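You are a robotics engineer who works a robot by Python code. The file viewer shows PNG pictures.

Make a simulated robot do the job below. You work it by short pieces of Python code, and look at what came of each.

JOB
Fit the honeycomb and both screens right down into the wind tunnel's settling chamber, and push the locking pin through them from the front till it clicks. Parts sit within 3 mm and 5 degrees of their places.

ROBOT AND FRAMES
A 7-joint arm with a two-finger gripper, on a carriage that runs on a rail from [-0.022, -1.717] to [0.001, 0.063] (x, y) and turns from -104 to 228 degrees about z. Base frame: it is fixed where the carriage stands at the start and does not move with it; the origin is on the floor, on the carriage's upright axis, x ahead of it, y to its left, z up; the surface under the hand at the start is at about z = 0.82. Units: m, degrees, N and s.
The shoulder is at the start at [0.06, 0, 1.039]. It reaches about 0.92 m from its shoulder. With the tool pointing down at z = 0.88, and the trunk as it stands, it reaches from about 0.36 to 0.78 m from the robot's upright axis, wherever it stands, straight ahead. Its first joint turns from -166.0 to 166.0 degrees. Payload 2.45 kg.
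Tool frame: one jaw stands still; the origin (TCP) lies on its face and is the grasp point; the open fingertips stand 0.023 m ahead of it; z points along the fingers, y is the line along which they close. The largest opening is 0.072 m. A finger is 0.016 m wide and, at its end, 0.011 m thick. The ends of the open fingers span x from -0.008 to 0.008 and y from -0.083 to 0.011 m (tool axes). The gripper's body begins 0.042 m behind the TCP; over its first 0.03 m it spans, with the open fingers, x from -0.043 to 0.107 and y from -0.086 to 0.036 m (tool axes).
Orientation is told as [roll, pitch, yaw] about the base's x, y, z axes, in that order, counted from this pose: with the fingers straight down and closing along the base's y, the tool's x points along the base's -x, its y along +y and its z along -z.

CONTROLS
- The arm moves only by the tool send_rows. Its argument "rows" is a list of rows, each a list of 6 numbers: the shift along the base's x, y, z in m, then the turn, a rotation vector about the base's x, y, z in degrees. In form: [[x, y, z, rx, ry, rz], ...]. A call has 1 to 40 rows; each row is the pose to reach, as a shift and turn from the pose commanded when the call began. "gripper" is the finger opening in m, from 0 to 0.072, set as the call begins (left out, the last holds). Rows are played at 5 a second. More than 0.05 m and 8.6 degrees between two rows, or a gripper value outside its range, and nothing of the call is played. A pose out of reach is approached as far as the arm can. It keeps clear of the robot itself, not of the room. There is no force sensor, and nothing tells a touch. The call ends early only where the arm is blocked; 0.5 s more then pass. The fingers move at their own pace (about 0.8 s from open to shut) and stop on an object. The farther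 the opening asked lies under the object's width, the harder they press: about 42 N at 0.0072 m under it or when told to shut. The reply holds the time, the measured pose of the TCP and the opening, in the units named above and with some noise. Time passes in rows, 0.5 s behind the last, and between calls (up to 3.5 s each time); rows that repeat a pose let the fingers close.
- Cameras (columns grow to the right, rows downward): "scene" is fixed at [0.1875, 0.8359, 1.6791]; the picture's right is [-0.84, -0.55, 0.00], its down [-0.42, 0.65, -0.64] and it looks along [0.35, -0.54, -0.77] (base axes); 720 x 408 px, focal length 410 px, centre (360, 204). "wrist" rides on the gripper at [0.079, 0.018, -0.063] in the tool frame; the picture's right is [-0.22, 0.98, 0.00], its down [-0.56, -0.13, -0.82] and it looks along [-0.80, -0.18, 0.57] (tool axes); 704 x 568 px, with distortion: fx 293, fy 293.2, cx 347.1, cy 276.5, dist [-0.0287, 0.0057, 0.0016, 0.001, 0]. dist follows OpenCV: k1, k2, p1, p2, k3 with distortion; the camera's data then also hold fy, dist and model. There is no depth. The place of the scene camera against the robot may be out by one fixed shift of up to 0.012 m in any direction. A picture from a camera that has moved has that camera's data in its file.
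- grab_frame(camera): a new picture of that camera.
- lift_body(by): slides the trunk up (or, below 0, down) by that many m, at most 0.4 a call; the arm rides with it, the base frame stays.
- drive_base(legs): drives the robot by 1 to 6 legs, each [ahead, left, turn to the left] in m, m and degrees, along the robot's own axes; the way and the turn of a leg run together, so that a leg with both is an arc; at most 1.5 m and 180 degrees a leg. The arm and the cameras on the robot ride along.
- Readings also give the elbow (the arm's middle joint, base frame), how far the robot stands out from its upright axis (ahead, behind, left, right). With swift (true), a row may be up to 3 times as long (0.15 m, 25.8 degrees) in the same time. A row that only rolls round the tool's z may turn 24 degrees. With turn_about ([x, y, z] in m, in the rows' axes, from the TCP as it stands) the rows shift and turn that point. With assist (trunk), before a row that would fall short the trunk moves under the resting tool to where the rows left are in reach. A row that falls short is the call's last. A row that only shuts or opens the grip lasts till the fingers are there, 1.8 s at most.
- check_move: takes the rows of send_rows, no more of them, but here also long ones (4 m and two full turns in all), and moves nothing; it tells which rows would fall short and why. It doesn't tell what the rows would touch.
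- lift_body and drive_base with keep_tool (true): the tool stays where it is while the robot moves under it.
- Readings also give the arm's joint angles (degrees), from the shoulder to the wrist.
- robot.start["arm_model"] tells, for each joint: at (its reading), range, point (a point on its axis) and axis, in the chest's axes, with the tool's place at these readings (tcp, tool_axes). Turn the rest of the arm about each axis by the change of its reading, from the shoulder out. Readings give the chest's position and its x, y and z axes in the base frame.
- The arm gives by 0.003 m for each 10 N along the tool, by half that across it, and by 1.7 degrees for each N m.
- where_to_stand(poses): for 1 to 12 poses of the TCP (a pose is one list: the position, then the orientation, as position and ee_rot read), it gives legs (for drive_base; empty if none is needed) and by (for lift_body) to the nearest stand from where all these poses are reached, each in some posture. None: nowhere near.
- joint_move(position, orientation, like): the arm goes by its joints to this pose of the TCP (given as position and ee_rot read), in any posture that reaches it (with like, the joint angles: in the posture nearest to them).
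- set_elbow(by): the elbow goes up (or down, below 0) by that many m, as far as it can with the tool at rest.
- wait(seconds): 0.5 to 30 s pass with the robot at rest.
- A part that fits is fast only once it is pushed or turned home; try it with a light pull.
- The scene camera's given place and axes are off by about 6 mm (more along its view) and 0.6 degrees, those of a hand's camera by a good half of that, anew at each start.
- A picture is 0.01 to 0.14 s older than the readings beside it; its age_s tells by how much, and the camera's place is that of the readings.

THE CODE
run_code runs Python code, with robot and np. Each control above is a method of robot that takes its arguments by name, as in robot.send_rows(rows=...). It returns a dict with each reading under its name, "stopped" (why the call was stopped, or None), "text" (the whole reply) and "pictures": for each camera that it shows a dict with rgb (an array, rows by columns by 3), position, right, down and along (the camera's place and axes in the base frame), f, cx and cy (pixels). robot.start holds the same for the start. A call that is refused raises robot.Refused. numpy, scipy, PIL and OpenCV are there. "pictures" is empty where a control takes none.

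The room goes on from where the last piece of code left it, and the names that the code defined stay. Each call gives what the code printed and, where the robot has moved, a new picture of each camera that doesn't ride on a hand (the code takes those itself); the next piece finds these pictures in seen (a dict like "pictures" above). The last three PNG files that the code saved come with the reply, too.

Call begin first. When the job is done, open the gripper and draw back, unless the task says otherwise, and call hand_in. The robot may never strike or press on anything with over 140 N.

Request:
begin()

```text
The code runs in /workdir/runs/start0.
t: 0.0
position: [0.4508, -0.123, 1.1714]
ee_rot: [0.1, 0.0, 0.0]
grip_width: 0.0721
joint angles: [33.7, 8.5, 18.5, 103.5, -26.0, 81.1, -37.5]
elbow: [0.1474, -0.0436, 1.4356]
trunk travel left (down, up): [-0.522, 0.068]
robot x, y, heading: [-0.002, 0.0005, 0.1]
stands out: [0.515, 0.228, 0.274, 1.928]
chest position: [0.0, 0.0003, 1.038]
chest axes: [[1.0, 0.0, 0.0], [0.0, 1.0, 0.0], [0.0, 0.0, 1.0]]
at 0 s; pictures: scene
```

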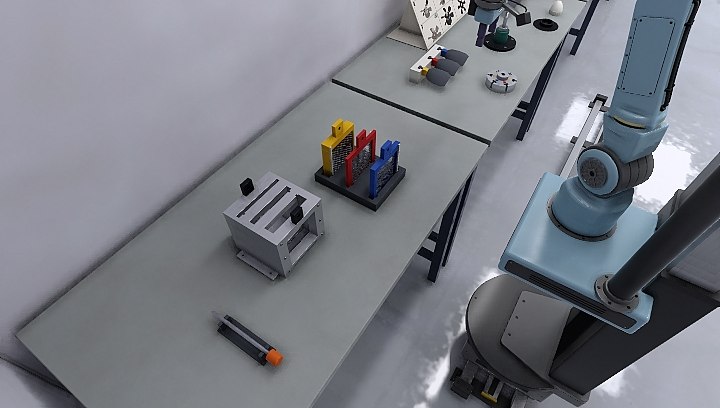

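```python
import json
from PIL import Image
s=robot.start
for k,v in s.items():
    if k!='pictures': print(k, v)
for c,p in s['pictures'].items():
    print(c,{k:(v if k!='rgb' else v.shape) for k,v in p.items()})
im=Image.fromarray(s['pictures']['scene']['rgb'])
im.crop((190,100,430,390)).resize((960,1160),Image.LANCZOS).save('a.png')
r=robot.grab_frame(camera='wrist')
p=r['pictures']['wrist']
print({k:(v if k!='rgb' else v.shape) for k,v in p.items()})
Image.fromarray(p['rgb']).save('w.png')
```

```text
stopped None
text t: 0.0
position: [0.4508, -0.123, 1.1714]
ee_rot: [0.1, 0.0, 0.0]
grip_width: 0.0721
joint angles: [33.7, 8.5, 18.5, 103.5, -26.0, 81.1, -37.5]
elbow: [0.1474, -0.0436, 1.4356]
trunk travel left (down, up): [-0.522, 0.068]
robot x, y, heading: [-0.002, 0.0005, 0.1]
stands out: [0.515, 0.228, 0.274, 1.928]
chest position: [0.0, 0.0003, 1.038]
chest axes: [[1.0, 0.0, 0.0], [0.0, 1.0, 0.0], [0.0, 0.0, 1.0]]
t 0.0
position [0.4508, -0.123, 1.1714]
ee_rot [0.1, 0.0, 0.0]
grip_width 0.0721
joint angles [33.7, 8.5, 18.5, 103.5, -26.0, 81.1, -37.5]
elbow [0.1474, -0.0436, 1.4356]
trunk travel left (down, up) [-0.522, 0.068]
robot x, y, heading [-0.002, 0.0005, 0.1]
stands out [0.515, 0.228, 0.274, 1.928]
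chest position [0.0, 0.0003, 1.038]
chest axes [[1.0, 0.0, 0.0], [0.0, 1.0, 0.0], [0.0, 0.0, 1.0]]
arm_model {'at': [33.72, 8.45, 18.49, 103.49, -26.01, 81.07, -37.49], 'range': [[-164.0, 164.0], [-84.0, 118.0], [-147.0, 147.0], [2.0, 147.0], [-164.0, 164.0], [-164.0, 164.0], [-172.0, 172.0]], 'point': [[0.06, 0.0, -0.1684], [0.06, 0.0, 0.0], [0.0749, -0.0099, 0.1204], [0.1462, -0.043, 0.3961], [0.2528, -0.0722, 0.3937], [0.4515, -0.1231, 0.313], [0.4515, -0.1231, 0.243]], 'axis': [[0.0, 0.0, -1.0], [0.5552, 0.8317, 0.0], [0.1223, -0.0816, 0.9891], [0.2657, 0.9629, 0.0466], [0.9014, -0.231, -0.3663], [0.5277, 0.6867, -0.4999], [0.0003, 0.0001, -1.0]], 'slides': [False, False, False, False, False, False, False], 'tcp': [0.4515, -0.1231, 0.1314], 'tool_axes': [[-1.0, 0.0008, -0.0003], [0.0008, 1.0, 0.0001], [0.0003, 0.0001, -1.0]]}
scene {'position': array([0.1875, 0.8359, 1.6791]), 'right': array([-0.8385, -0.545 ,  0.    ]), 'down': array([-0.4194,  0.6453, -0.6385]), 'along': array([ 0.348 , -0.5353, -0.7696]), 'f': 409.6, 'cx': 360.0, 'cy': 204.0, 'age_s': 0.117, 'rgb': (408, 720, 3)}
wrist {'position': array([ 0.3725, -0.1057,  1.2348]), 'right': array([2.190e-01, 9.758e-01, 6.000e-04]), 'down': array([ 0.5583, -0.1258,  0.82  ]), 'along': array([ 0.8002, -0.1792, -0.5723]), 'f': 293.0, 'cx': 347.1, 'cy': 276.5, 'fy': 293.2, 'dist': array([-0.0287,  0.0057,  0.0016,  0.001 ,  0.    ]), 'model': 'radial', 'age_s': 0.047, 'rgb': (568, 704, 3)}
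{'position': array([ 0.3725, -0.1057,  1.2348]), 'right': array([2.190e-01, 9.758e-01, 6.000e-04]), 'down': array([ 0.5583, -0.1258,  0.82  ]), 'along': array([ 0.8002, -0.1792, -0.5723]), 'f': 293.0, 'cx': 347.1, 'cy': 276.5, 'fy': 293.2, 'dist': array([-0.0287,  0.0057,  0.0016,  0.001 ,  0.    ]), 'model': 'radial', 'age_s': 0.047, 'rgb': (568, 704, 3)}
at 0 s; pictures: a.png, w.png
```

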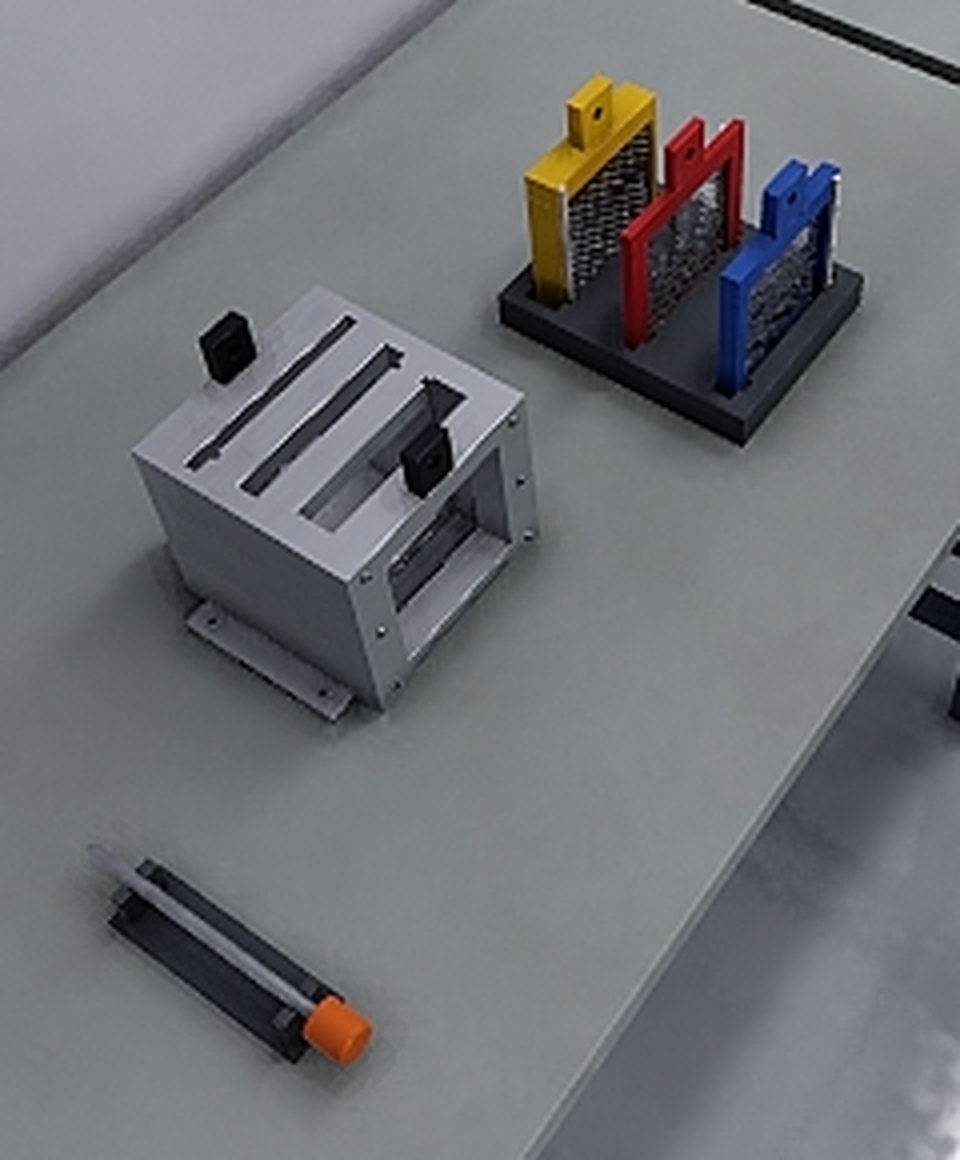

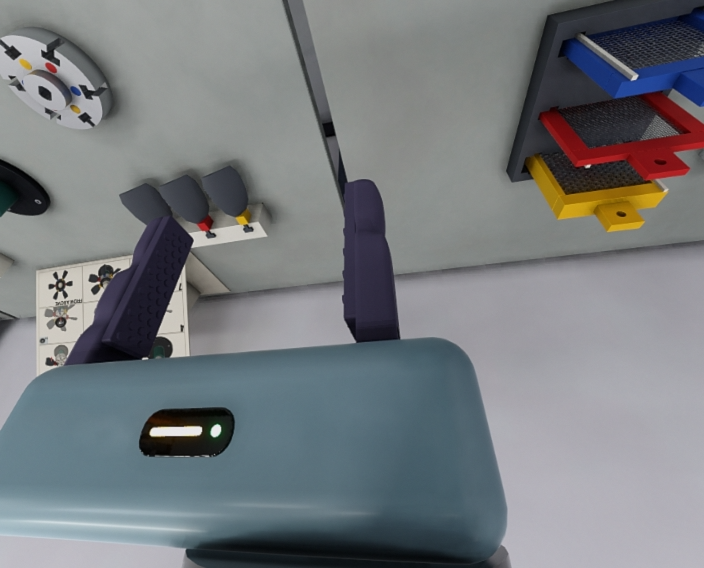

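```python
import cv2
from scipy.spatial.transform import Rotation as Rot
np.set_printoptions(precision=4,suppress=True)
def ray(p,u,v):
    if 'dist' in p:
        K=np.array([[p['f'],0,p['cx']],[0,p['fy'],p['cy']],[0,0,1]])
        x,y=cv2.undistortPoints(np.array([[[u,v]]],float),K,np.array(p['dist']))[0,0]
    else:
        x=(u-p['cx'])/p['f'];y=(v-p['cy'])/p['f']
    d=x*np.array(p['right'])+y*np.array(p['down'])+np.array(p['along'])
    return np.array(p['position']),d/np.linalg.norm(d)
def onz(p,u,v,z):
    o,d=ray(p,u,v);return o+d*(z-o[2])/d[2]
def proj(p,X):
    X=np.atleast_2d(X)-p['position']
    c=np.stack([X@p['right'],X@p['down'],X@p['along']],1)
    if 'dist' in p:
        K=np.array([[p['f'],0,p['cx']],[0,p['fy'],p['cy']],[0,0,1]])
        return cv2.projectPoints(c,np.zeros(3),np.zeros(3),K,np.array(p['dist']))[0][:,0]
    return np.stack([p['f']*c[:,0]/c[:,2]+p['cx'],p['f']*c[:,1]/c[:,2]+p['cy']],1)
def tri(obs):
    A=np.zeros((3,3));b=np.zeros(3)
    for p,u,v in obs:
        o,d=ray(p,u,v);M=np.eye(3)-np.outer(d,d);A+=M;b+=M@o
    X=np.linalg.solve(A,b)
    return X,[np.round(proj(p,X)[0]-[u,v],1) for p,u,v in obs]
S0=s['pictures']['scene'];W0=p
def c4(u,v): return 190+u/4-0.375,100+v/4-0.375
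for n,(u,v) in dict(chFL=(385,708),chFR=(535,548),rackFL=(742,445),rackBL=(500,320),rackFR=(862,297),pinhold=(298,1062),pinhold2=(110,922)).items():
    print(n,onz(S0,*c4(u,v),0.82))
for z in (0.92,0.94,0.96):
  for n,(u,v) in dict(chFL=(345,580),chFR=(525,395),chBL=(133,455),chBR=(318,287)).items():
    print(z,n,onz(S0,*c4(u,v),z))
print(tri([(S0,*c4(598,113)),(W0,622,214)]))
print(tri([(S0,*c4(690,154)),(W0,660,162)]))
print(onz(S0,490,143,0.82),onz(S0,312,407,0.82),onz(S0,333,80,0.82),onz(S0,18,335,0.82))
```

```text
chFL [0.6015 0.5223 0.82  ]
chFR [0.5954 0.3802 0.82  ]
rackFL [0.5288 0.2363 0.82  ]
rackBL [0.7345 0.2331 0.82  ]
rackFR [0.5281 0.0717 0.82  ]
pinhold [0.5067 0.7064 0.82  ]
pinhold2 [0.6422 0.7056 0.82  ]
0.92 chFL [0.6237 0.5084 0.92  ]
0.92 chFR [0.6204 0.3449 0.92  ]
0.92 chBL [0.7868 0.5087 0.92  ]
0.92 chBR [0.7868 0.344  0.92  ]
0.94 chFL [0.6122 0.517  0.94  ]
0.94 chFR [0.609  0.3579 0.94  ]
0.94 chBL [0.771  0.5173 0.94  ]
0.94 chBR [0.771  0.3569 0.94  ]
0.96 chFL [0.6007 0.5256 0.96  ]
0.96 chFR [0.5976 0.3708 0.96  ]
0.96 chBL [0.7552 0.5259 0.96  ]
0.96 chBR [0.7552 0.3699 0.96  ]
(array([0.685, 0.165, 0.978]), [array([1.2, 2. ]), array([-0.9,  5.1])])
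(array([0.6125, 0.1654, 0.978 ]), [array([1.4, 1.9]), array([-1.5,  6.4])])
[ 0.3713 -0.1886  0.82  ] [0.3761 0.716  0.82  ] [ 0.9779 -0.1997  0.82  ] [0.9938 0.9472 0.82  ]
at 0 s; pictures: none, as the robot has not moved
```

```python
for yaw in (0,90,-90,180):
    poses=[[0.72,0.447,0.98,0,0,yaw],[0.72,0.447,1.13,0,0,yaw],[0.69,0.16,0.98,0,0,yaw],[0.69,0.16,1.13,0,0,yaw],[0.50,0.68,0.86,0,0,yaw]]
    try:
        r=robot.where_to_stand(poses=poses);print(yaw,r['text'])
    except Exception as e: print(yaw,e)
```

```text
0 legs: None
by: None
90 legs: None
by: None
-90 legs: None
by: None
180 legs: None
by: None
at 0 s; pictures: scene
```

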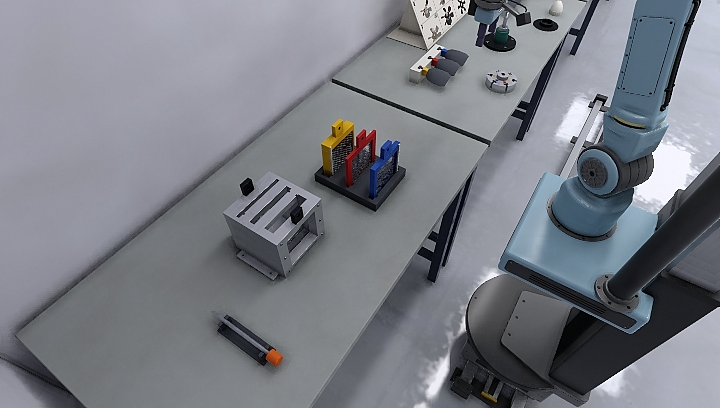

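```python
for P in ([0.72,0.447,0.98],[0.72,0.447,1.13],[0.64,0.447,1.13],[0.69,0.16,0.98],[0.69,0.16,1.13],[0.50,0.68,0.86]):
  for o in ([0,0,0],[0,-20,0],[0,-45,0]):
    try:
        r=robot.where_to_stand(poses=[P+o]);print(P,o,r['legs'],r['by'])
    except Exception as e: print(yaw,e)
```

```text
[0.72, 0.447, 0.98] [0, 0, 0] None None
[0.72, 0.447, 0.98] [0, -20, 0] None None
[0.72, 0.447, 0.98] [0, -45, 0] [[0.0008, 0.0603, 0.0]] 0.0
[0.72, 0.447, 1.13] [0, 0, 0] None None
[0.72, 0.447, 1.13] [0, -20, 0] None None
[0.72, 0.447, 1.13] [0, -45, 0] [[0.0008, 0.0603, 0.0]] 0.0
[0.64, 0.447, 1.13] [0, 0, 0] None None
[0.64, 0.447, 1.13] [0, -20, 0] [[0.0008, 0.0603, 0.0]] 0.0
[0.64, 0.447, 1.13] [0, -45, 0] [[0.0008, 0.0603, 0.0]] 0.0
[0.69, 0.16, 0.98] [0, 0, 0] [[0.0008, 0.0603, 0.0]] 0.0
[0.69, 0.16, 0.98] [0, -20, 0] [[0.0008, 0.0603, 0.0]] 0.0
[0.69, 0.16, 0.98] [0, -45, 0] [] 0.0
[0.69, 0.16, 1.13] [0, 0, 0] [[0.0008, 0.0603, 0.0]] 0.0
[0.69, 0.16, 1.13] [0, -20, 0] [[0.0008, 0.0603, 0.0]] 0.0
[0.69, 0.16, 1.13] [0, -45, 0] [] 0.0
[0.5, 0.68, 0.86] [0, 0, 0] None None
[0.5, 0.68, 0.86] [0, -20, 0] None None
[0.5, 0.68, 0.86] [0, -45, 0] [[0.0008, 0.0603, 0.0], [0.0, 0.0, 15.0]] 0.0
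at 0 s; pictures: scene
```

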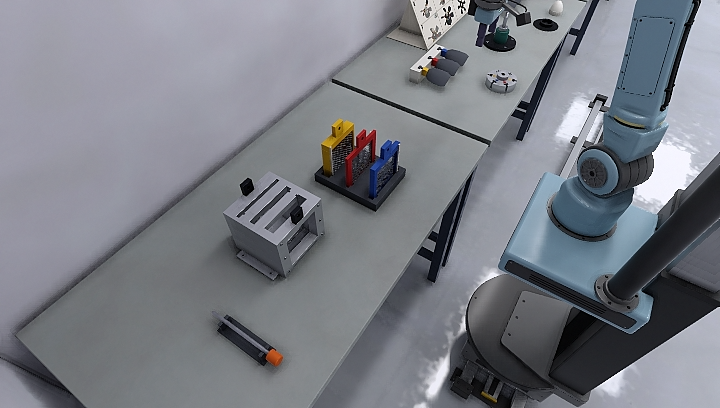

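```python
AM=s['arm_model']
R0=np.diag([-1.,1,-1])
def Rof(e): return Rot.from_euler('xyz',e,degrees=True).as_matrix()@R0
def Eof(R): return Rot.from_matrix(R@R0.T).as_euler('xyz',degrees=True)
_at=np.array(AM['at']);_pt=np.array(AM['point']);_ax=np.array(AM['axis']);_ax/=np.linalg.norm(_ax,axis=1)[:,None]
RNG=np.array(AM['range'])
def fk(q,chest,Rc):
    R=np.eye(3);t=np.zeros(3);pts=[]
    for i in range(7):
        pts.append(R@_pt[i]+t)
        Ri=Rot.from_rotvec(_ax[i]*np.radians(q[i]-_at[i])).as_matrix()
        t=t+R@(_pt[i]-Ri@_pt[i]);R=R@Ri
    P=R@np.array(AM['tcp'])+t;Rt=R@np.array(AM['tool_axes']).T
    return chest+Rc@P,Rc@Rt,np.array([chest+Rc@x for x in pts])
from scipy.optimize import least_squares
def ik(P,R,chest,Rc,q0,w=0.002):
    def f(q):
        p_,R_,_=fk(q,chest,Rc)
        return np.r_[(p_-P)*100,Rot.from_matrix(R_@R.T).as_rotvec()*20,w*(q-q0)/10]
    r=least_squares(f,np.clip(q0,RNG[:,0]+1,RNG[:,1]-1),bounds=(RNG[:,0],RNG[:,1]))
    return r.x,np.linalg.norm(r.fun[:3])*10,np.degrees(np.linalg.norm(r.fun[3:6])/20)
LAST=s
def st(r,show=True):
    global LAST
    LAST=r
    if show: print('t',r['t'],'pos',r['position'],'rot',r['ee_rot'],'g',r['grip_width'],'q',r['joint angles'],'stop',r['stopped'])
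    return r
r=st(robot.drive_base(legs=[[0.0008,0.0603,0],[0,0,25]]));print(r['text'])
r=st(robot.lift_body(by=0.05));print(r['text'])
```

```text
t 2.4 pos [0.4618, 0.1395, 1.1699] rot [0.0, 0.0, 25.0] g 0.0721 q [33.7, 8.5, 18.5, 103.5, -26.0, 81.1, -37.5] stop None
t: 2.4
position: [0.4618, 0.1395, 1.1699]
ee_rot: [0.0, 0.0, 25.0]
grip_width: 0.0721
joint angles: [33.7, 8.5, 18.5, 103.5, -26.0, 81.1, -37.5]
elbow: [0.1513, 0.0811, 1.4368]
trunk travel left (down, up): [-0.522, 0.068]
robot x, y, heading: [0.0011, 0.0595, 25.0]
stands out: [0.515, 0.975, 0.259, 1.842]
chest position: [0.0008, 0.0596, 1.0375]
chest axes: [[0.9058, 0.4237, 0.0], [-0.4237, 0.9058, -0.0001], [0.0, 0.0001, 1.0]]
t 3.6 pos [0.4617, 0.1401, 1.2195] rot [0.0, 0.0, 25.0] g 0.0721 q [33.2, 8.4, 17.9, 103.3, -26.0, 81.3, -37.7] stop None
t: 3.6
position: [0.4617, 0.1401, 1.2195]
ee_rot: [0.0, 0.0, 25.0]
grip_width: 0.0721
joint angles: [33.2, 8.4, 17.9, 103.3, -26.0, 81.3, -37.7]
elbow: [0.1518, 0.0815, 1.4832]
trunk travel left (down, up): [-0.572, 0.018]
robot x, y, heading: [0.0011, 0.0595, 25.0]
stands out: [0.515, 0.975, 0.258, 1.841]
chest position: [0.0005, 0.0608, 1.0866]
chest axes: [[0.9056, 0.424, 0.0001], [-0.424, 0.9056, 0.0], [-0.0001, 0.0, 1.0]]
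at 4 s; pictures: scene
```

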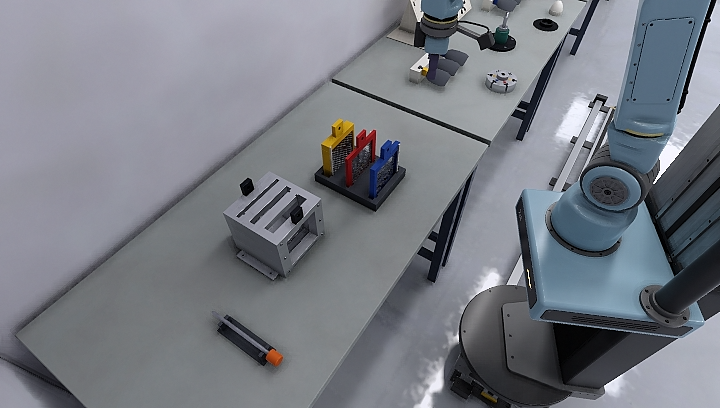

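```python
def chest(): return np.array(LAST['chest position']),np.array(LAST['chest axes']).T
q=np.array(LAST['joint angles'])
P,R,pts=fk(q,*chest());print(P,Eof(R),pts[3])
def wrist(name=None,flip=False):
    r=robot.grab_frame(camera='wrist');p=r['pictures']['wrist']
    p['tcp']=np.array(r.get('position',LAST['position']));p['rot']=np.array(r.get('ee_rot',LAST['ee_rot']))
    if name:
        PIC[name]=p;Image.fromarray(p['rgb']).save(name+'.png')
    return p
PIC={}
wrist('w1')
for P in ([0.73,0.447,0.99],[0.73,0.447,1.13],[0.685,0.447,1.13],[0.645,0.447,1.13],[0.685,0.16,1.13],[0.685,0.16,0.99]):
  for th in (0,15,25,35):
    for q0 in ([0,50,0,40,0,60,150],[0,50,0,40,0,60,-150]):
        qq,e1,e2=ik(np.array(P),Rof([0,th,180]),*chest(),np.array(q0,float))
        print(P,th,qq.round(0),round(e1,1),round(e2,1))
```

```text
[0.4618 0.1408 1.2193] [-0.0152 -0.0442 25.0621] [0.1508 0.0844 1.4828]
[0.73, 0.447, 0.99] 0 [ -7.  80. -50.  12.  16. 105. 170.] 19.9 5.2
[0.73, 0.447, 0.99] 0 [   5.   79.   59.   21.  -90.  102. -172.] 19.8 6.0
[0.73, 0.447, 0.99] 15 [-15.  78. -61.  26.  29.  89. 172.] 0.0 0.0
[0.73, 0.447, 0.99] 15 [  -5.   72.   -2.   26.  -29.   81. -172.] 0.0 0.0
[0.73, 0.447, 0.99] 25 [-24.  74. -63.  46.  37.  68. 172.] 0.0 0.0
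[0.73, 0.447, 0.99] 25 [ -10.   64.  -11.   46.  -19.   57. -161.] 0.0 0.0
[0.73, 0.447, 0.99] 35 [-30.  74. -65.  58.  46.  51. 172.] 0.0 0.0
[0.73, 0.447, 0.99] 35 [ -15.   61.  -17.   58.  -17.   38. -150.] 0.0 0.0
[0.73, 0.447, 1.13] 0 [ -7.  69. -40.  12.   2. 113. 167.] 35.5 9.2
[0.73, 0.447, 1.13] 0 [   6.   68.   59.   24.  -90.  107. -172.] 34.6 11.1
[0.73, 0.447, 1.13] 15 [-10.  70. -58.  12.  16. 104. 171.] 12.5 3.2
[0.73, 0.447, 1.13] 15 [   3.   68.   53.   21.  -90.  101. -172.] 12.8 3.9
[0.73, 0.447, 1.13] 25 [-17.  68. -65.  26.  24.  90. 172.] 0.0 0.0
[0.73, 0.447, 1.13] 25 [  -7.   62.   -3.   26.  -35.   84. -172.] 0.0 0.0
[0.73, 0.447, 1.13] 35 [-27.  66. -70.  46.  34.  69. 172.] 0.0 0.0
[0.73, 0.447, 1.13] 35 [ -13.   54.  -15.   46.  -23.   59. -161.] 0.0 0.0
[0.685, 0.447, 1.13] 0 [ -8.  68. -37.  12.  -7. 122. 164.] 14.8 3.7
[0.685, 0.447, 1.13] 0 [   7.   65.   59.   29.  -90.  113. -172.] 17.1 5.9
[0.685, 0.447, 1.13] 15 [-18.  61. -44.  35.   4.  94. 172.] 0.0 0.0
[0.685, 0.447, 1.13] 15 [  -5.   57.    7.   35.  -41.   91. -172.] 0.0 0.0
[0.685, 0.447, 1.13] 25 [-28.  59. -58.  51.  20.  75. 172.] 0.0 0.0
[0.685, 0.447, 1.13] 25 [ -13.   50.  -11.   51.  -24.   68. -165.] 0.0 0.0
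[0.685, 0.447, 1.13] 35 [-36.  60. -66.  62.  32.  60. 172.] 0.0 0.0
[0.685, 0.447, 1.13] 35 [ -17.   47.  -16.   62.  -24.   50. -153.] 0.0 0.0
[0.645, 0.447, 1.13] 0 [-10.  60. -17.  28. -23. 114. 170.] 0.0 0.0
[0.645, 0.447, 1.13] 0 [   7.   63.   59.   34.  -90.  117. -172.] 3.4 1.2
[0.645, 0.447, 1.13] 15 [-27.  54. -48.  53.   9.  84. 172.] 0.0 0.0
[0.645, 0.447, 1.13] 15 [ -12.   48.   -8.   53.  -24.   78. -169.] 0.0 0.0
[0.645, 0.447, 1.13] 25 [-35.  55. -59.  64.  21.  69. 172.] 0.0 0.0
[0.645, 0.447, 1.13] 25 [ -15.   44.  -11.   64.  -24.   61. -159.] 0.0 0.0
[0.645, 0.447, 1.13] 35 [-42.  56. -67.  73.  32.  55. 172.] 0.0 0.0
[0.645, 0.447, 1.13] 35 [ -21.   41.  -17.   73.  -25.   45. -148.] 0.0 0.0
[0.685, 0.16, 1.13] 0 [ 11.  45. -15.  59. -16.  92. 153.] 0.0 0.0
[0.685, 0.16, 1.13] 0 [  48.   59.   74.   66.  -90.  105. -172.] 8.2 4.2
[0.685, 0.16, 1.13] 15 [  8.  37. -17.  75.  -6.  63. 162.] 0.0 0.0
[0.685, 0.16, 1.13] 15 [  37.   40.   35.   75.  -49.   68. -172.] 0.0 0.0
[0.685, 0.16, 1.13] 25 [  6.  34. -19.  84.   0.  45. 166.] 0.0 0.0
[0.685, 0.16, 1.13] 25 [  26.   33.   14.   84.  -30.   46. -172.] 0.0 0.0
[0.685, 0.16, 1.13] 35 [  4.  31. -20.  92.   8.  28. 169.] 0.0 0.0
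[0.685, 0.16, 1.13] 35 [  16.   30.   -2.   92.  -16.   27. -172.] 0.0 0.0
[0.685, 0.16, 0.99] 0 [ 11.  52. -15.  71.  -6.  69. 159.] 0.0 0.0
[0.685, 0.16, 0.99] 0 [  38.   57.   40.   71.  -58.   76. -172.] 0.0 0.0
[0.685, 0.16, 0.99] 15 [  8.  46. -16.  85.   5.  42. 164.] 0.0 0.0
[0.685, 0.16, 0.99] 15 [  24.   46.   10.   85.  -26.   42. -172.] 0.0 0.0
[0.685, 0.16, 0.99] 25 [  8.  44. -15.  93.  13.  24. 166.] 0.0 0.0
[0.685, 0.16, 0.99] 25 [  17.   43.   -1.   93.  -14.   23. -171.] 0.0 0.0
[0.685, 0.16, 0.99] 35 [ 10.  42. -11. 100.  19.   6. 168.] 0.0 0.0
[0.685, 0.16, 0.99] 35 [  13.   42.   -6.  100.  -12.    5. -162.] 0.0 0.0
at 4 s; pictures: w1.png
```

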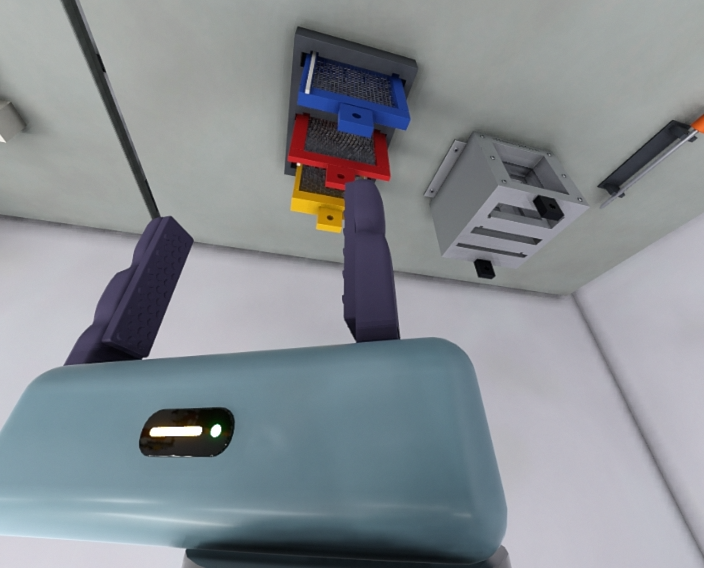

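```python
CMD={}
def jm(P,e,like=None):
    kw=dict(position=list(map(float,P)),orientation=list(map(float,e)))
    if like is not None: kw['like']=list(map(float,like))
    r=st(robot.joint_move(**kw))
    CMD['P']=np.array(P,float);CMD['R']=Rof(e)
    return r
def mkrows(P,R,step=0.03,astep=6,hold=0):
    dP=np.array(P)-CMD['P'];rv=Rot.from_matrix(R@CMD['R'].T).as_rotvec(degrees=True)
    n=max(1,int(np.ceil(max(np.linalg.norm(dP)/step,np.linalg.norm(rv)/astep)-1e-9)))
    rows=[list(map(float,np.r_[dP,rv]*(i+1)/n)) for i in range(n)]
    return rows+[rows[-1]]*hold
def mv(P=None,e=None,step=0.03,astep=6,hold=0,g=None,show=True,R=None):
    P=CMD['P'].copy() if P is None else np.array(P,float)
    if R is None: R=CMD['R'] if e is None else Rof(e)
    rows=mkrows(P,R,step,astep,hold)
    assert len(rows)<=40,len(rows)
    kw={} if g is None else dict(gripper=g)
    r=st(robot.send_rows(rows=rows,**kw),show)
    CMD['P']=P;CMD['R']=R
    err=np.array(r['position'])-P;ae=Rot.from_matrix(Rof(r['ee_rot'])@R.T).as_rotvec(degrees=True)
    if show: print('   err mm',(err*1000).round(1),'deg',ae.round(2))
    if r['stopped'] or 'short' in r['text']: print('!!!',r['text'])
    return r
def chk(P,e=None,R=None):
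    if R is None: R=CMD['R'] if e is None else Rof(e)
    print(robot.check_move(rows=mkrows(P,R,0.05,8))['text'])
jm([0.62,0.40,1.17],[0,35,180],like=[-21,41,-17,73,-25,45,-148])
wrist('w2');
```

```text
t 7.1 pos [0.6197, 0.3994, 1.1716] rot [0.0, 34.9, 179.7] g 0.0721 q [-15.0, 32.0, -8.9, 81.8, -34.4, 45.4, -143.7] stop None
at 7 s; pictures: scene, w2.png
```

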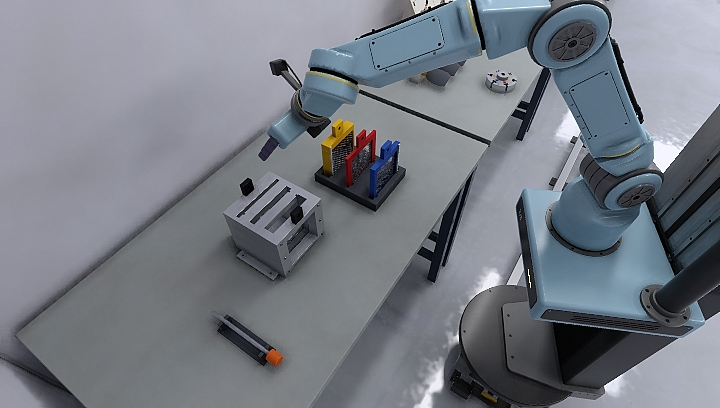

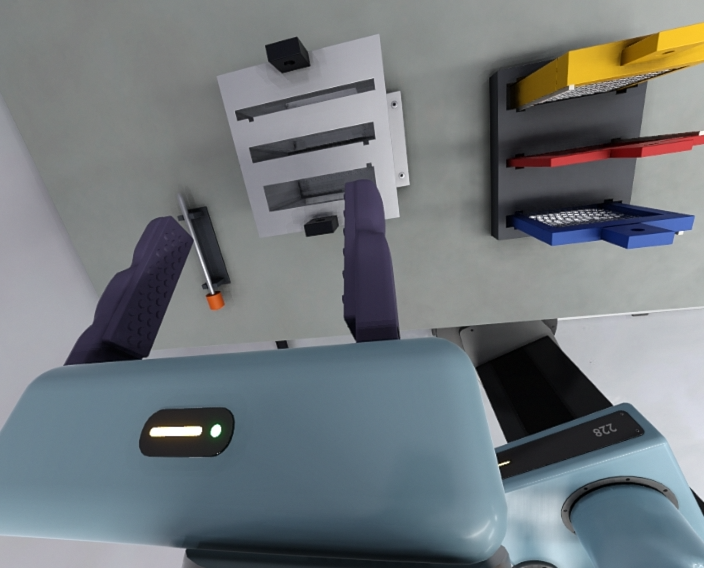

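```python
def zoom(p,box,k,name):
    im=Image.fromarray(p['rgb']).crop(box);im=im.resize((im.width*k,im.height*k),Image.BICUBIC)
    im.save(name);return im
def ortho(p,z,xr,yr,res=0.0002,grid=0.01):
    # up = +x, left = +y
    xs=np.arange(xr[1],xr[0],-res);ys=np.arange(yr[1],yr[0],-res)
    X,Y=np.meshgrid(xs,ys,indexing='ij')
    uv=proj(p,np.stack([X.ravel(),Y.ravel(),np.full(X.size,z)],1)).reshape(*X.shape,2).astype(np.float32)
    im=cv2.remap(p['rgb'],uv[...,0],uv[...,1],cv2.INTER_CUBIC)
    if grid:
        for x in np.arange(np.ceil(xr[0]/grid)*grid,xr[1],grid):
            i=int(round((xr[1]-x)/res));cv2.line(im,(0,i),(12,i),(255,255,0),1);cv2.putText(im,'%d'%round(x*1000),(14,i+4),0,0.35,(255,255,0),1)
        for y in np.arange(np.ceil(yr[0]/grid)*grid,yr[1],grid):
            j=int(round((yr[1]-y)/res));cv2.line(im,(j,0),(j,12),(255,255,0),1);cv2.putText(im,'%d'%round(y*1000),(j-10,24),0,0.35,(255,255,0),1)
    return im
mv([0.66,0.425,1.09],[0,35,180]);robot.wait(seconds=0.5);wrist('c1')
mv([0.61,0.425,1.09],[0,35,180]);robot.wait(seconds=0.5);wrist('c2')
mv([0.63,0.49,1.09],[0,35,180]);robot.wait(seconds=0.5);wrist('c3');
```

```text
t 8.3 pos [0.6585, 0.4254, 1.0892] rot [-0.1, 34.9, 179.7] g 0.0721 q [-14.0, 43.0, -8.6, 76.3, -34.2, 39.4, -138.7] stop None
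   err mm [-1.5  0.4 -0.8] deg [ 0.08  0.1  -0.24]
t 9.7 pos [0.609, 0.4246, 1.0901] rot [0.0, 34.9, -179.8] g 0.0721 q [-19.4, 37.4, -11.5, 87.5, -36.2, 34.5, -131.2] stop None
   err mm [-1.  -0.4  0.1] deg [-0.   0.1  0.2]
t 11.2 pos [0.629, 0.4897, 1.0889] rot [0.2, 34.7, -179.8] g 0.0721 q [-20.7, 45.2, -9.4, 71.7, -36.5, 45.1, -135.1] stop None
   err mm [-1.  -0.3 -1.1] deg [-0.16  0.3   0.09]
at 12 s; pictures: scene, c1.png, c2.png, c3.png
```

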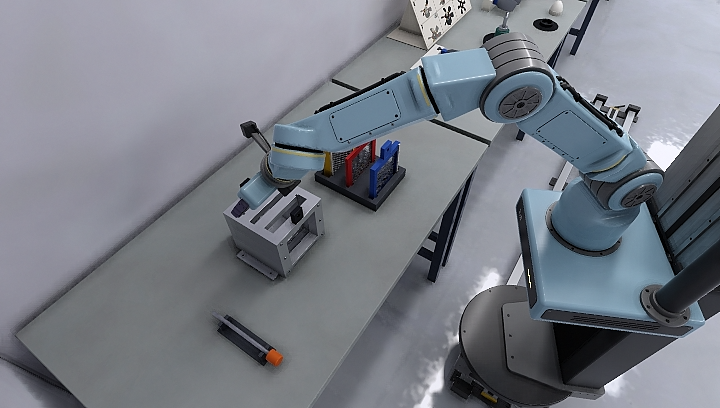

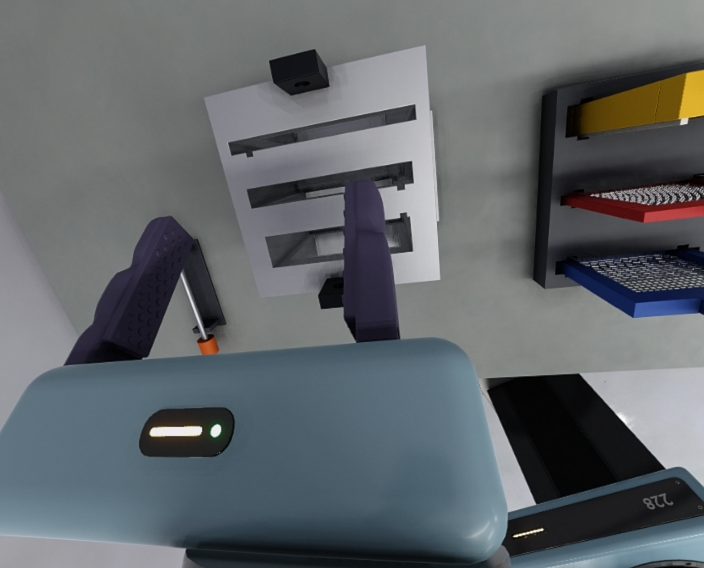

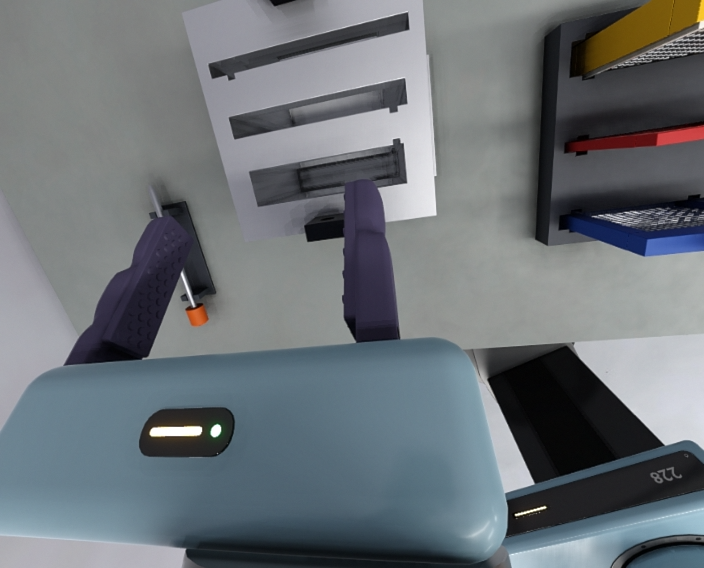

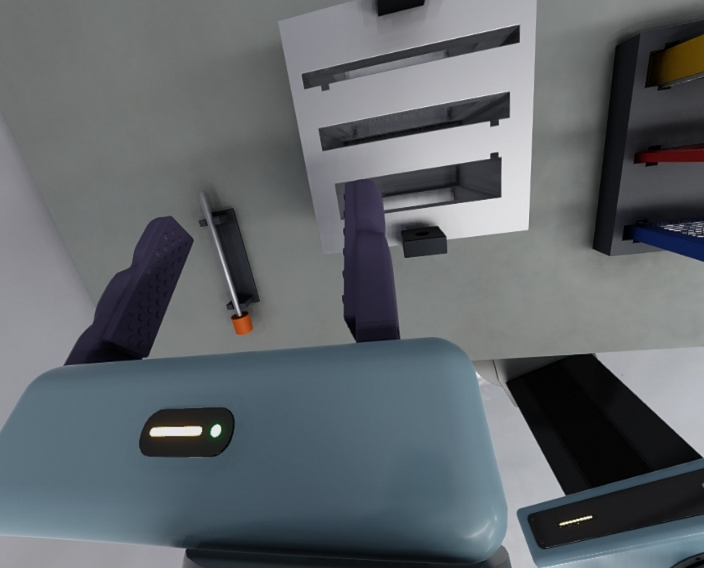

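```python
c1,c2,c3,w2=PIC['c1'],PIC['c2'],PIC['c3'],PIC['w2']
print('FR',tri([(c1,440,279),(c2,436,215),(c3,528,230),(w2,399,217)]))
print('FL',tri([(c1,259,297),(c2,245,240),(c3,324,254),(w2,259,237)]))
print('BL',tri([(c1,204,98),(c2,182,12),(c3,278,21),(w2,217,76)]))
print('BR',tri([(c1,425,45),(w2,379,35)]))
ims=[ortho(p,0.96,(0.58,0.78),(0.355,0.545),res=0.0003) for p in (c1,c3)]
Image.fromarray(np.hstack(ims)).save('a.png')
```

```text
FR (array([0.5963, 0.377 , 0.9616]), [array([-1.2, -0.4]), array([0.1, 0.7]), array([ 0.7, -0.3]), array([ 0.3, -0.1])])
FL (array([0.6002, 0.5306, 0.9641]), [array([-0.2, -0.3]), array([-0.6,  1. ]), array([ 0.3, -0.4]), array([ 0.5, -0.2])])
BL (array([0.7578, 0.5291, 0.9623]), [array([-0.8, -1.3]), array([0.2, 1.3]), array([ 0.9, -0.1]), array([-0.1,  0.3])])
BR (array([0.753 , 0.3744, 0.9674]), [array([-0.1,  0.3]), array([ 0. , -0.2])])
at 12 s; pictures: a.png
```

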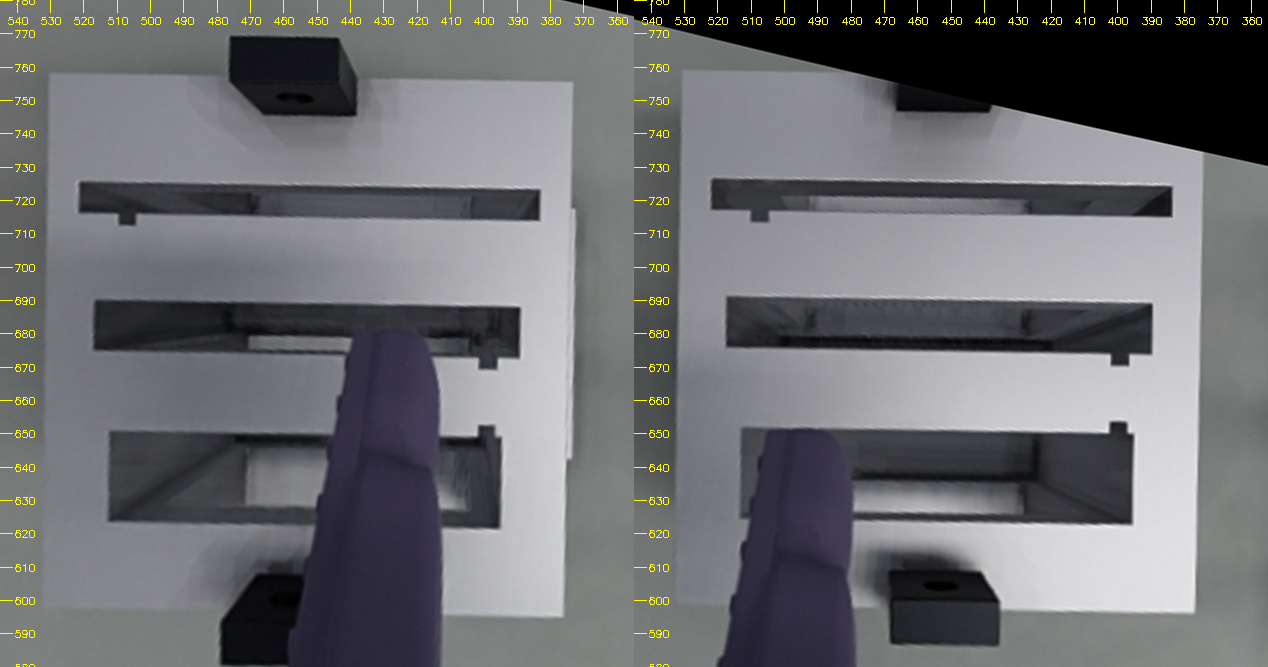

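```python
for i in range(6):
    r=robot.grab_frame(camera='wrist');p=r['pictures']['wrist']
    print(r.get('position'),r.get('ee_rot'),p['position'],p['right'],p['along'],r.get('t'))
print(r['text'])
```

```text
None None [0.6574 0.4732 1.1867] [-0.1749 -0.9767 -0.1244] [-0.329   0.1771 -0.9276] None
None None [0.6574 0.4732 1.1867] [-0.1749 -0.9767 -0.1244] [-0.329   0.1771 -0.9276] None
None None [0.6574 0.4732 1.1867] [-0.1749 -0.9767 -0.1244] [-0.329   0.1771 -0.9276] None
None None [0.6574 0.4732 1.1867] [-0.1749 -0.9767 -0.1244] [-0.329   0.1771 -0.9276] None
None None [0.6574 0.4732 1.1867] [-0.1749 -0.9767 -0.1244] [-0.329   0.1771 -0.9276] None
None None [0.6574 0.4732 1.1867] [-0.1749 -0.9767 -0.1244] [-0.329   0.1771 -0.9276] None
taken
at 12 s; pictures: none, as the robot has not moved
```

```python
for i in range(6):
    r0=robot.wait(seconds=0.5)
    r=robot.grab_frame(camera='wrist');p=r['pictures']['wrist']
    R=Rof(r0['ee_rot']);Rc=np.array([p['right'],p['down'],p['along']]).T
    print(r0['position'],r0['ee_rot'],p['position'],Rot.from_matrix(Rc).as_rotvec(degrees=True), R.T@(p['position']-r0['position']),Rot.from_matrix(R.T@Rc).as_rotvec(degrees=True))
```

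```text
[0.6291, 0.4895, 1.0889] [0.0, 34.9, -179.8] [0.6574 0.4731 1.1868] [ 110.1824 -128.6545  -30.6249] [ 0.0792  0.0165 -0.0641] [-39.1269 -48.8007  93.6531]
[0.6291, 0.4895, 1.0889] [0.0, 34.9, -179.8] [0.6574 0.4731 1.1868] [ 110.1824 -128.6545  -30.6249] [ 0.0792  0.0165 -0.0641] [-39.1269 -48.8007  93.6531]
[0.6291, 0.4895, 1.0889] [0.0, 34.9, -179.8] [0.6574 0.4731 1.1867] [ 110.1792 -128.6572  -30.624 ] [ 0.0791  0.0165 -0.0641] [-39.1281 -48.7996  93.6557]
[0.6291, 0.4895, 1.0889] [0.0, 34.9, -179.8] [0.6574 0.4731 1.1868] [ 110.1824 -128.6545  -30.6249] [ 0.0792  0.0165 -0.0641] [-39.1269 -48.8007  93.6531]
[0.6291, 0.4895, 1.0889] [0.0, 34.9, -179.8] [0.6574 0.4731 1.1868] [ 110.1824 -128.6545  -30.6249] [ 0.0792  0.0165 -0.0641] [-39.1269 -48.8007  93.6531]
[0.6291, 0.4895, 1.0889] [0.0, 34.9, -179.8] [0.6574 0.4731 1.1868] [ 110.1824 -128.6545  -30.6249] [ 0.0792  0.0165 -0.0641] [-39.1269 -48.8007  93.6531]
at 15 s; pictures: scene
```

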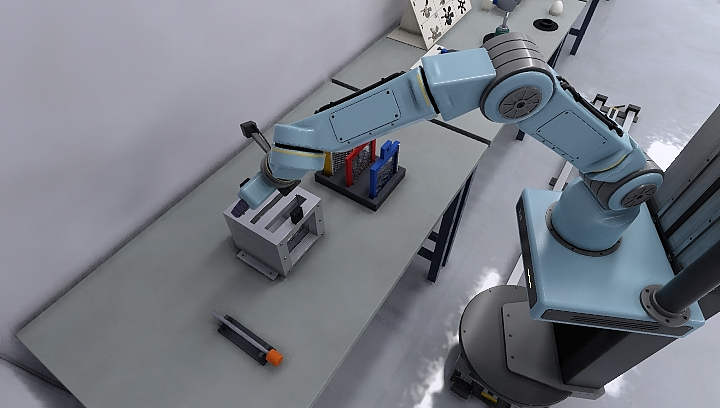

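```python
def wrist(name=None,save=True):
    r=robot.grab_frame(camera='wrist');p=r['pictures']['wrist']
    p['tcp']=np.array(LAST['position']);p['rot']=np.array(LAST['ee_rot']);p['cmdP']=CMD['P'].copy();p['cmdR']=CMD['R'].copy();p['g']=LAST['grip_width']
    if name:
        PIC[name]=p
        if save: Image.fromarray(p['rgb']).save(name+'.png')
    return p
def look(name,P,e,save=False):
    mv(P,e,hold=2);st(robot.wait(seconds=0.5),False);return wrist(name,save)
look('c4',[0.69,0.46,1.08],[0,40,180])
look('c5',[0.66,0.40,1.07],[0,25,180])
look('c6',[0.64,0.42,1.10],[-10,15,135])
look('c7',[0.63,0.40,1.09],[-15,0,90])
look('c8',[0.60,0.42,1.09],[0,0,45])
look('c9',[0.58,0.44,1.09],[0,5,0])
def sheet(names,out='a.png',cols=3,k=0.66):
    ims=[cv2.resize(PIC[n]['rgb'],None,fx=k,fy=k,interpolation=cv2.INTER_AREA) for n in names]
    while len(ims)%cols: ims.append(ims[0]*0)
    Image.fromarray(np.vstack([np.hstack(ims[i:i+cols]) for i in range(0,len(ims),cols)])).save(out)
sheet(['c4','c5','c6','c7','c8','c9'])
```

```text
t 15.9 pos [0.6883, 0.4585, 1.08] rot [-0.1, 40.0, 180.1] g 0.0721 q [-16.7, 49.0, -11.7, 67.6, -35.6, 38.6, -135.5] stop None
   err mm [-1.7 -1.5  0. ] deg [0.08 0.   0.16]
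t 17.9 pos [0.6611, 0.4002, 1.0718] rot [-0.1, 25.0, -179.9] g 0.0721 q [-6.3, 44.1, -1.1, 73.8, -30.3, 48.4, -151.0] stop None
   err mm [1.1 0.2 1.8] deg [0.09 0.   0.14]
t 20.4 pos [0.6401, 0.4187, 1.1003] rot [-9.8, 15.1, 135.0] g 0.0721 q [-12.8, 45.5, -9.7, 64.7, -24.7, 67.2, -120.0] stop None
   err mm [ 0.1 -1.3  0.3] deg [-0.21  0.07 -0.05]
t 23.0 pos [0.6283, 0.3982, 1.0902] rot [-14.9, 0.2, 90.0] g 0.0721 q [-15.9, 43.7, -18.9, 71.5, -9.8, 62.5, -82.0] stop None
   err mm [-1.7 -1.8  0.2] deg [-0.2  0.1 -0. ]
t 25.8 pos [0.5998, 0.4196, 1.0899] rot [-0.1, 0.2, 45.0] g 0.0721 q [-18.6, 48.6, -25.7, 62.4, -5.6, 87.0, -50.4] stop None
   err mm [-0.2 -0.4 -0.1] deg [-0.21  0.07  0.  ]
t 28.4 pos [0.5793, 0.4396, 1.0885] rot [0.1, 5.0, 0.0] g 0.0721 q [-24.2, 51.7, -36.5, 60.1, 0.6, 97.2, -12.6] stop None
   err mm [-0.7 -0.4 -1.5] deg [ 0.1   0.   -0.01]
at 29 s; pictures: scene, a.png
```

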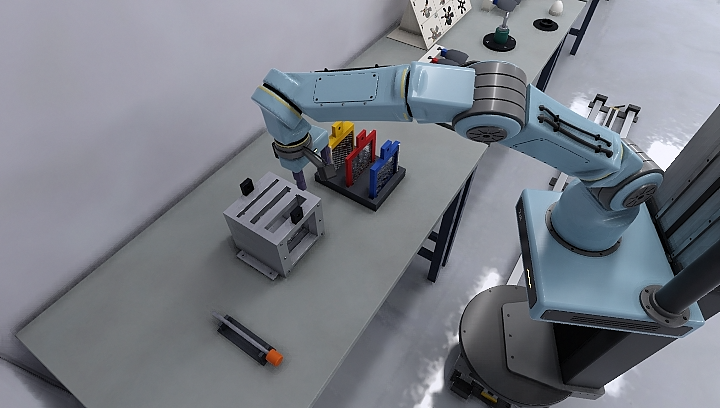

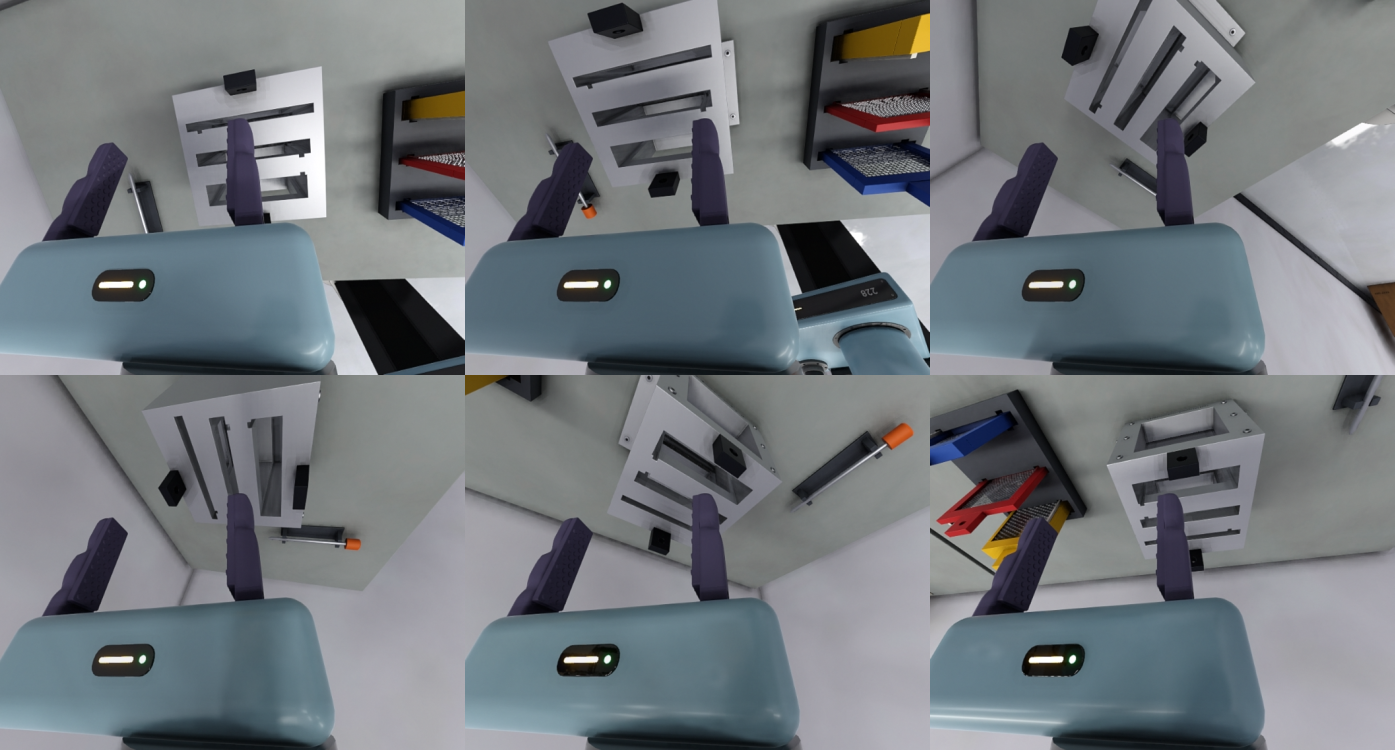

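```python
from scipy.ndimage import map_coordinates, gaussian_filter
MASK=np.zeros((568,704),np.uint8)
cv2.fillPoly(MASK,[np.array([[338,175],[385,175],[403,335],[470,335],[515,568],[0,568],[0,400],[60,360],[145,210],[175,210],[198,238],[155,355],[340,340]])],1)
def Rcam(p): 
    M=np.array([p['right'],p['down'],p['along']]).T
    U,_,Vt=np.linalg.svd(M);return U@Vt
def corr(p,h):
    Rc=Rcam(p);Rn=Rc@Rot.from_rotvec(h[3:]).as_matrix()
    q=dict(p);q['position']=p['position']+Rc@h[:3];q['right'],q['down'],q['along']=Rn.T;return q
for n in ['c4','c5','c6','c7','c8','c9']:
    p=PIC[n];R=Rof(p['rot']);Rc=Rcam(p)
    print(n,R.T@(p['position']-p['tcp']),p['cmdR'].T@(p['position']-p['cmdP']),Rot.from_matrix(R.T@Rc).as_rotvec(degrees=True),Rot.from_matrix(p['cmdR'].T@Rc).as_rotvec(degrees=True))
# chamber params: cx,cy,z,yaw, Lx,Ly, (x,w,l)*3
ch0=np.array([0.6772,0.4530,0.962,np.radians(-0.9),0.16,0.155, 0.0425,0.0095,0.138, 0.005,0.015,0.128, -0.040,0.027,0.117])
def ch_edges(c):
    E=[]
    def rect(x0,w,l,pol):
        a,b=x0-w/2,x0+w/2
        E.append(((a,-l/2),(a,l/2),(-1,0),pol));E.append(((b,-l/2),(b,l/2),(1,0),pol))
        E.append(((a,-l/2),(b,-l/2),(0,-1),pol));E.append(((a,l/2),(b,l/2),(0,1),pol))
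    rect(0,c[4],c[5],0)
    for i in range(3): rect(*c[6+3*i:9+3*i],1)
    return E
def ch_world(c,xy,dz=0):
    xy=np.atleast_2d(xy);cs,sn=np.cos(c[3]),np.sin(c[3])
    return np.stack([c[0]+cs*xy[:,0]-sn*xy[:,1],c[1]+sn*xy[:,0]+cs*xy[:,1],np.full(len(xy),c[2]+dz)],1)
NS=[14,14,14,14]+[14,14,3,3]+[14,14,4,4]+[14,14,5,5]
def ch_pts(c):
    A=[];N=[];pol=[]
    for (a,b,n,pl),k in zip(ch_edges(c),NS):
        t=(np.arange(k)+1)/(k+1)
        A.append(np.array(a)+t[:,None]*(np.array(b)-a));N+= [n]*k;pol+=[pl]*k
    A=np.vstack(A);N=np.array(N,float)
    T=np.stack([-N[:,1],N[:,0]],1)
    return ch_world(c,A),ch_world(c,A+N*0.001),ch_world(c,A+T*0.001),np.array(pol)
def find_edges(p,X,XN,XT,pol,rad,mask=MASK,thr=4,gray=None):
    g=gaussian_filter(p['rgb'].astype(float).mean(2) if gray is None else gray,0.6)
    u=proj(p,X);t=proj(p,XT)-u;t/=np.linalg.norm(t,axis=1)[:,None]
    n=np.stack([-t[:,1],t[:,0]],1);sg=np.sign(((proj(p,XN)-u)*n).sum(1));n*=sg[:,None]
    ss=np.arange(-rad,rad+0.01,0.25);out=[]
    for i in range(len(u)):
        if not(6<u[i,0]<g.shape[1]-6 and 6<u[i,1]<g.shape[0]-6) or (mask is not None and mask[int(u[i,1]),int(u[i,0])]): continue
        pr=0
        for k in (-1,0,1):
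            q=u[i]+ss[:,None]*n[i]+k*t[i];pr=pr+map_coordinates(g,[q[:,1],q[:,0]],order=3,prefilter=False,mode='nearest')/3
        d=np.gradient(pr,ss);d=np.abs(d) if pol[i]==0 else d*pol[i]
        j=np.argmax(d)
        if j in(0,len(ss)-1) or d[j]<thr: continue
        den=d[j-1]-2*d[j]+d[j+1];off=0.5*(d[j-1]-d[j+1])/den*0.25 if den<0 else 0
        out.append((i,*(u[i]+(ss[j]+off)*n[i]),*n[i]))
    return np.array(out).reshape(-1,5)
names=['w2','c1','c2','c3','c4','c5','c6','c7','c8','c9']
def fit(names,c,h,dv,rad,sig_t=0.0004,sig_r=0.001):
    obs=[find_edges(corr(corr(PIC[n],h),dv[k]),*ch_pts(c),rad) for k,n in enumerate(names)]
    def f(x):
        c=x[:15];h=x[15:21];d=x[21:].reshape(-1,6);X=ch_pts(c)[0];res=[]
        for k,n in enumerate(names):
            o=obs[k];u=proj(corr(corr(PIC[n],h),d[k]),X[o[:,0].astype(int)])
            e=((u-o[:,1:3])*o[:,3:5]).sum(1)/0.3
            res.append(np.sign(e)*np.sqrt(np.log1p(e*e)))
        res.append(h[:3]/0.004);res.append(h[3:]/0.007);res.append((d[:,:3]/sig_t).ravel());res.append((d[:,3:]/sig_r).ravel())
        return np.concatenate(res)
    r=least_squares(f,np.r_[c,h,dv.ravel()],x_scale=0.001,max_nfev=15)
    return r.x[:15],r.x[15:21],r.x[21:].reshape(-1,6),r,obs
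import time;t0=time.time()
c=ch0.copy();h=np.zeros(6);dv=np.zeros((len(names),6))
for rad in (5,3,2):
    c,h,dv,rr,obs=fit(names,c,h,dv,rad)
    print(rad,rr.cost,sum(map(len,obs)),c,h[:3]*1000,np.degrees(h[3:]),time.time()-t0)
print(np.c_[dv[:,:3]*1000,np.degrees(dv[:,3:])].round(2))
```

```text
c4 [ 0.0775  0.0165 -0.0649] [ 0.0763  0.0181 -0.0662] [-39.1214 -48.8046  93.6907] [-38.982  -48.9577  93.5855]
c5 [ 0.0752  0.0176 -0.0624] [ 0.077   0.0173 -0.0635] [-39.1524 -48.7     93.7032] [-39.0828 -48.7667  93.5475]
c6 [ 0.0767  0.0175 -0.0652] [ 0.0775  0.0178 -0.0654] [-39.0755 -48.7052  93.7411] [-39.2315 -48.3839  93.802 ]
c7 [ 0.0771  0.0172 -0.0637] [ 0.0791  0.0185 -0.0648] [-39.049  -48.789   93.7177] [-39.0213 -48.5231  93.6737]
c8 [ 0.0786  0.0179 -0.0639] [ 0.079   0.0176 -0.0642] [-39.0066 -48.8028  93.7105] [-38.7958 -48.6891  93.6115]
c9 [ 0.08    0.0169 -0.0654] [ 0.0804  0.0162 -0.0639] [-38.9871 -48.8209  93.6282] [-39.0831 -48.7047  93.5871]
5 264.1492722356684 896 [ 0.676   0.4542  0.9658 -0.0122  0.1586  0.1548  0.0427  0.0092  0.1366
  0.0049  0.0151  0.1264 -0.0398  0.0271  0.1165] [-1.2512  0.8143 -3.5284] [-0.3746  0.0246 -0.231 ] 6.497608184814453
3 198.35948368590016 932 [ 0.675   0.4544  0.97   -0.01    0.1582  0.1545  0.0426  0.0092  0.1363
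  0.0049  0.0151  0.1261 -0.0397  0.027   0.1162] [-1.9673  3.0919 -6.7296] [-0.3812  0.1394 -0.3442] 10.95059323310852
2 147.0088480309852 909 [ 0.675   0.4543  0.9699 -0.0101  0.1582  0.1545  0.0426  0.0092  0.1363
  0.005   0.0151  0.1261 -0.0397  0.027   0.1162] [-1.9284  3.0447 -6.676 ] [-0.381   0.139  -0.3323] 14.375118494033813
[[ 0.22 -0.53  0.87  0.01  0.05  0.01]
 [-0.55 -0.59  0.95 -0.   -0.03 -0.01]
 [ 0.3   0.18  0.73 -0.02  0.01  0.05]
 [ 0.92  0.32  0.48 -0.02  0.02  0.06]
 [-0.1  -1.45  0.66  0.1  -0.01  0.01]
 [-0.19  1.44 -1.3  -0.07 -0.08 -0.06]
 [-0.69  0.17 -0.76  0.02  0.   -0.08]
 [-0.11 -0.39  0.13  0.03 -0.01 -0.01]
 [ 0.15 -0.01  0.02  0.    0.01  0.  ]
 [ 0.03  0.88 -1.85 -0.05  0.03  0.01]]
at 29 s; pictures: none, as the robot has not moved
```

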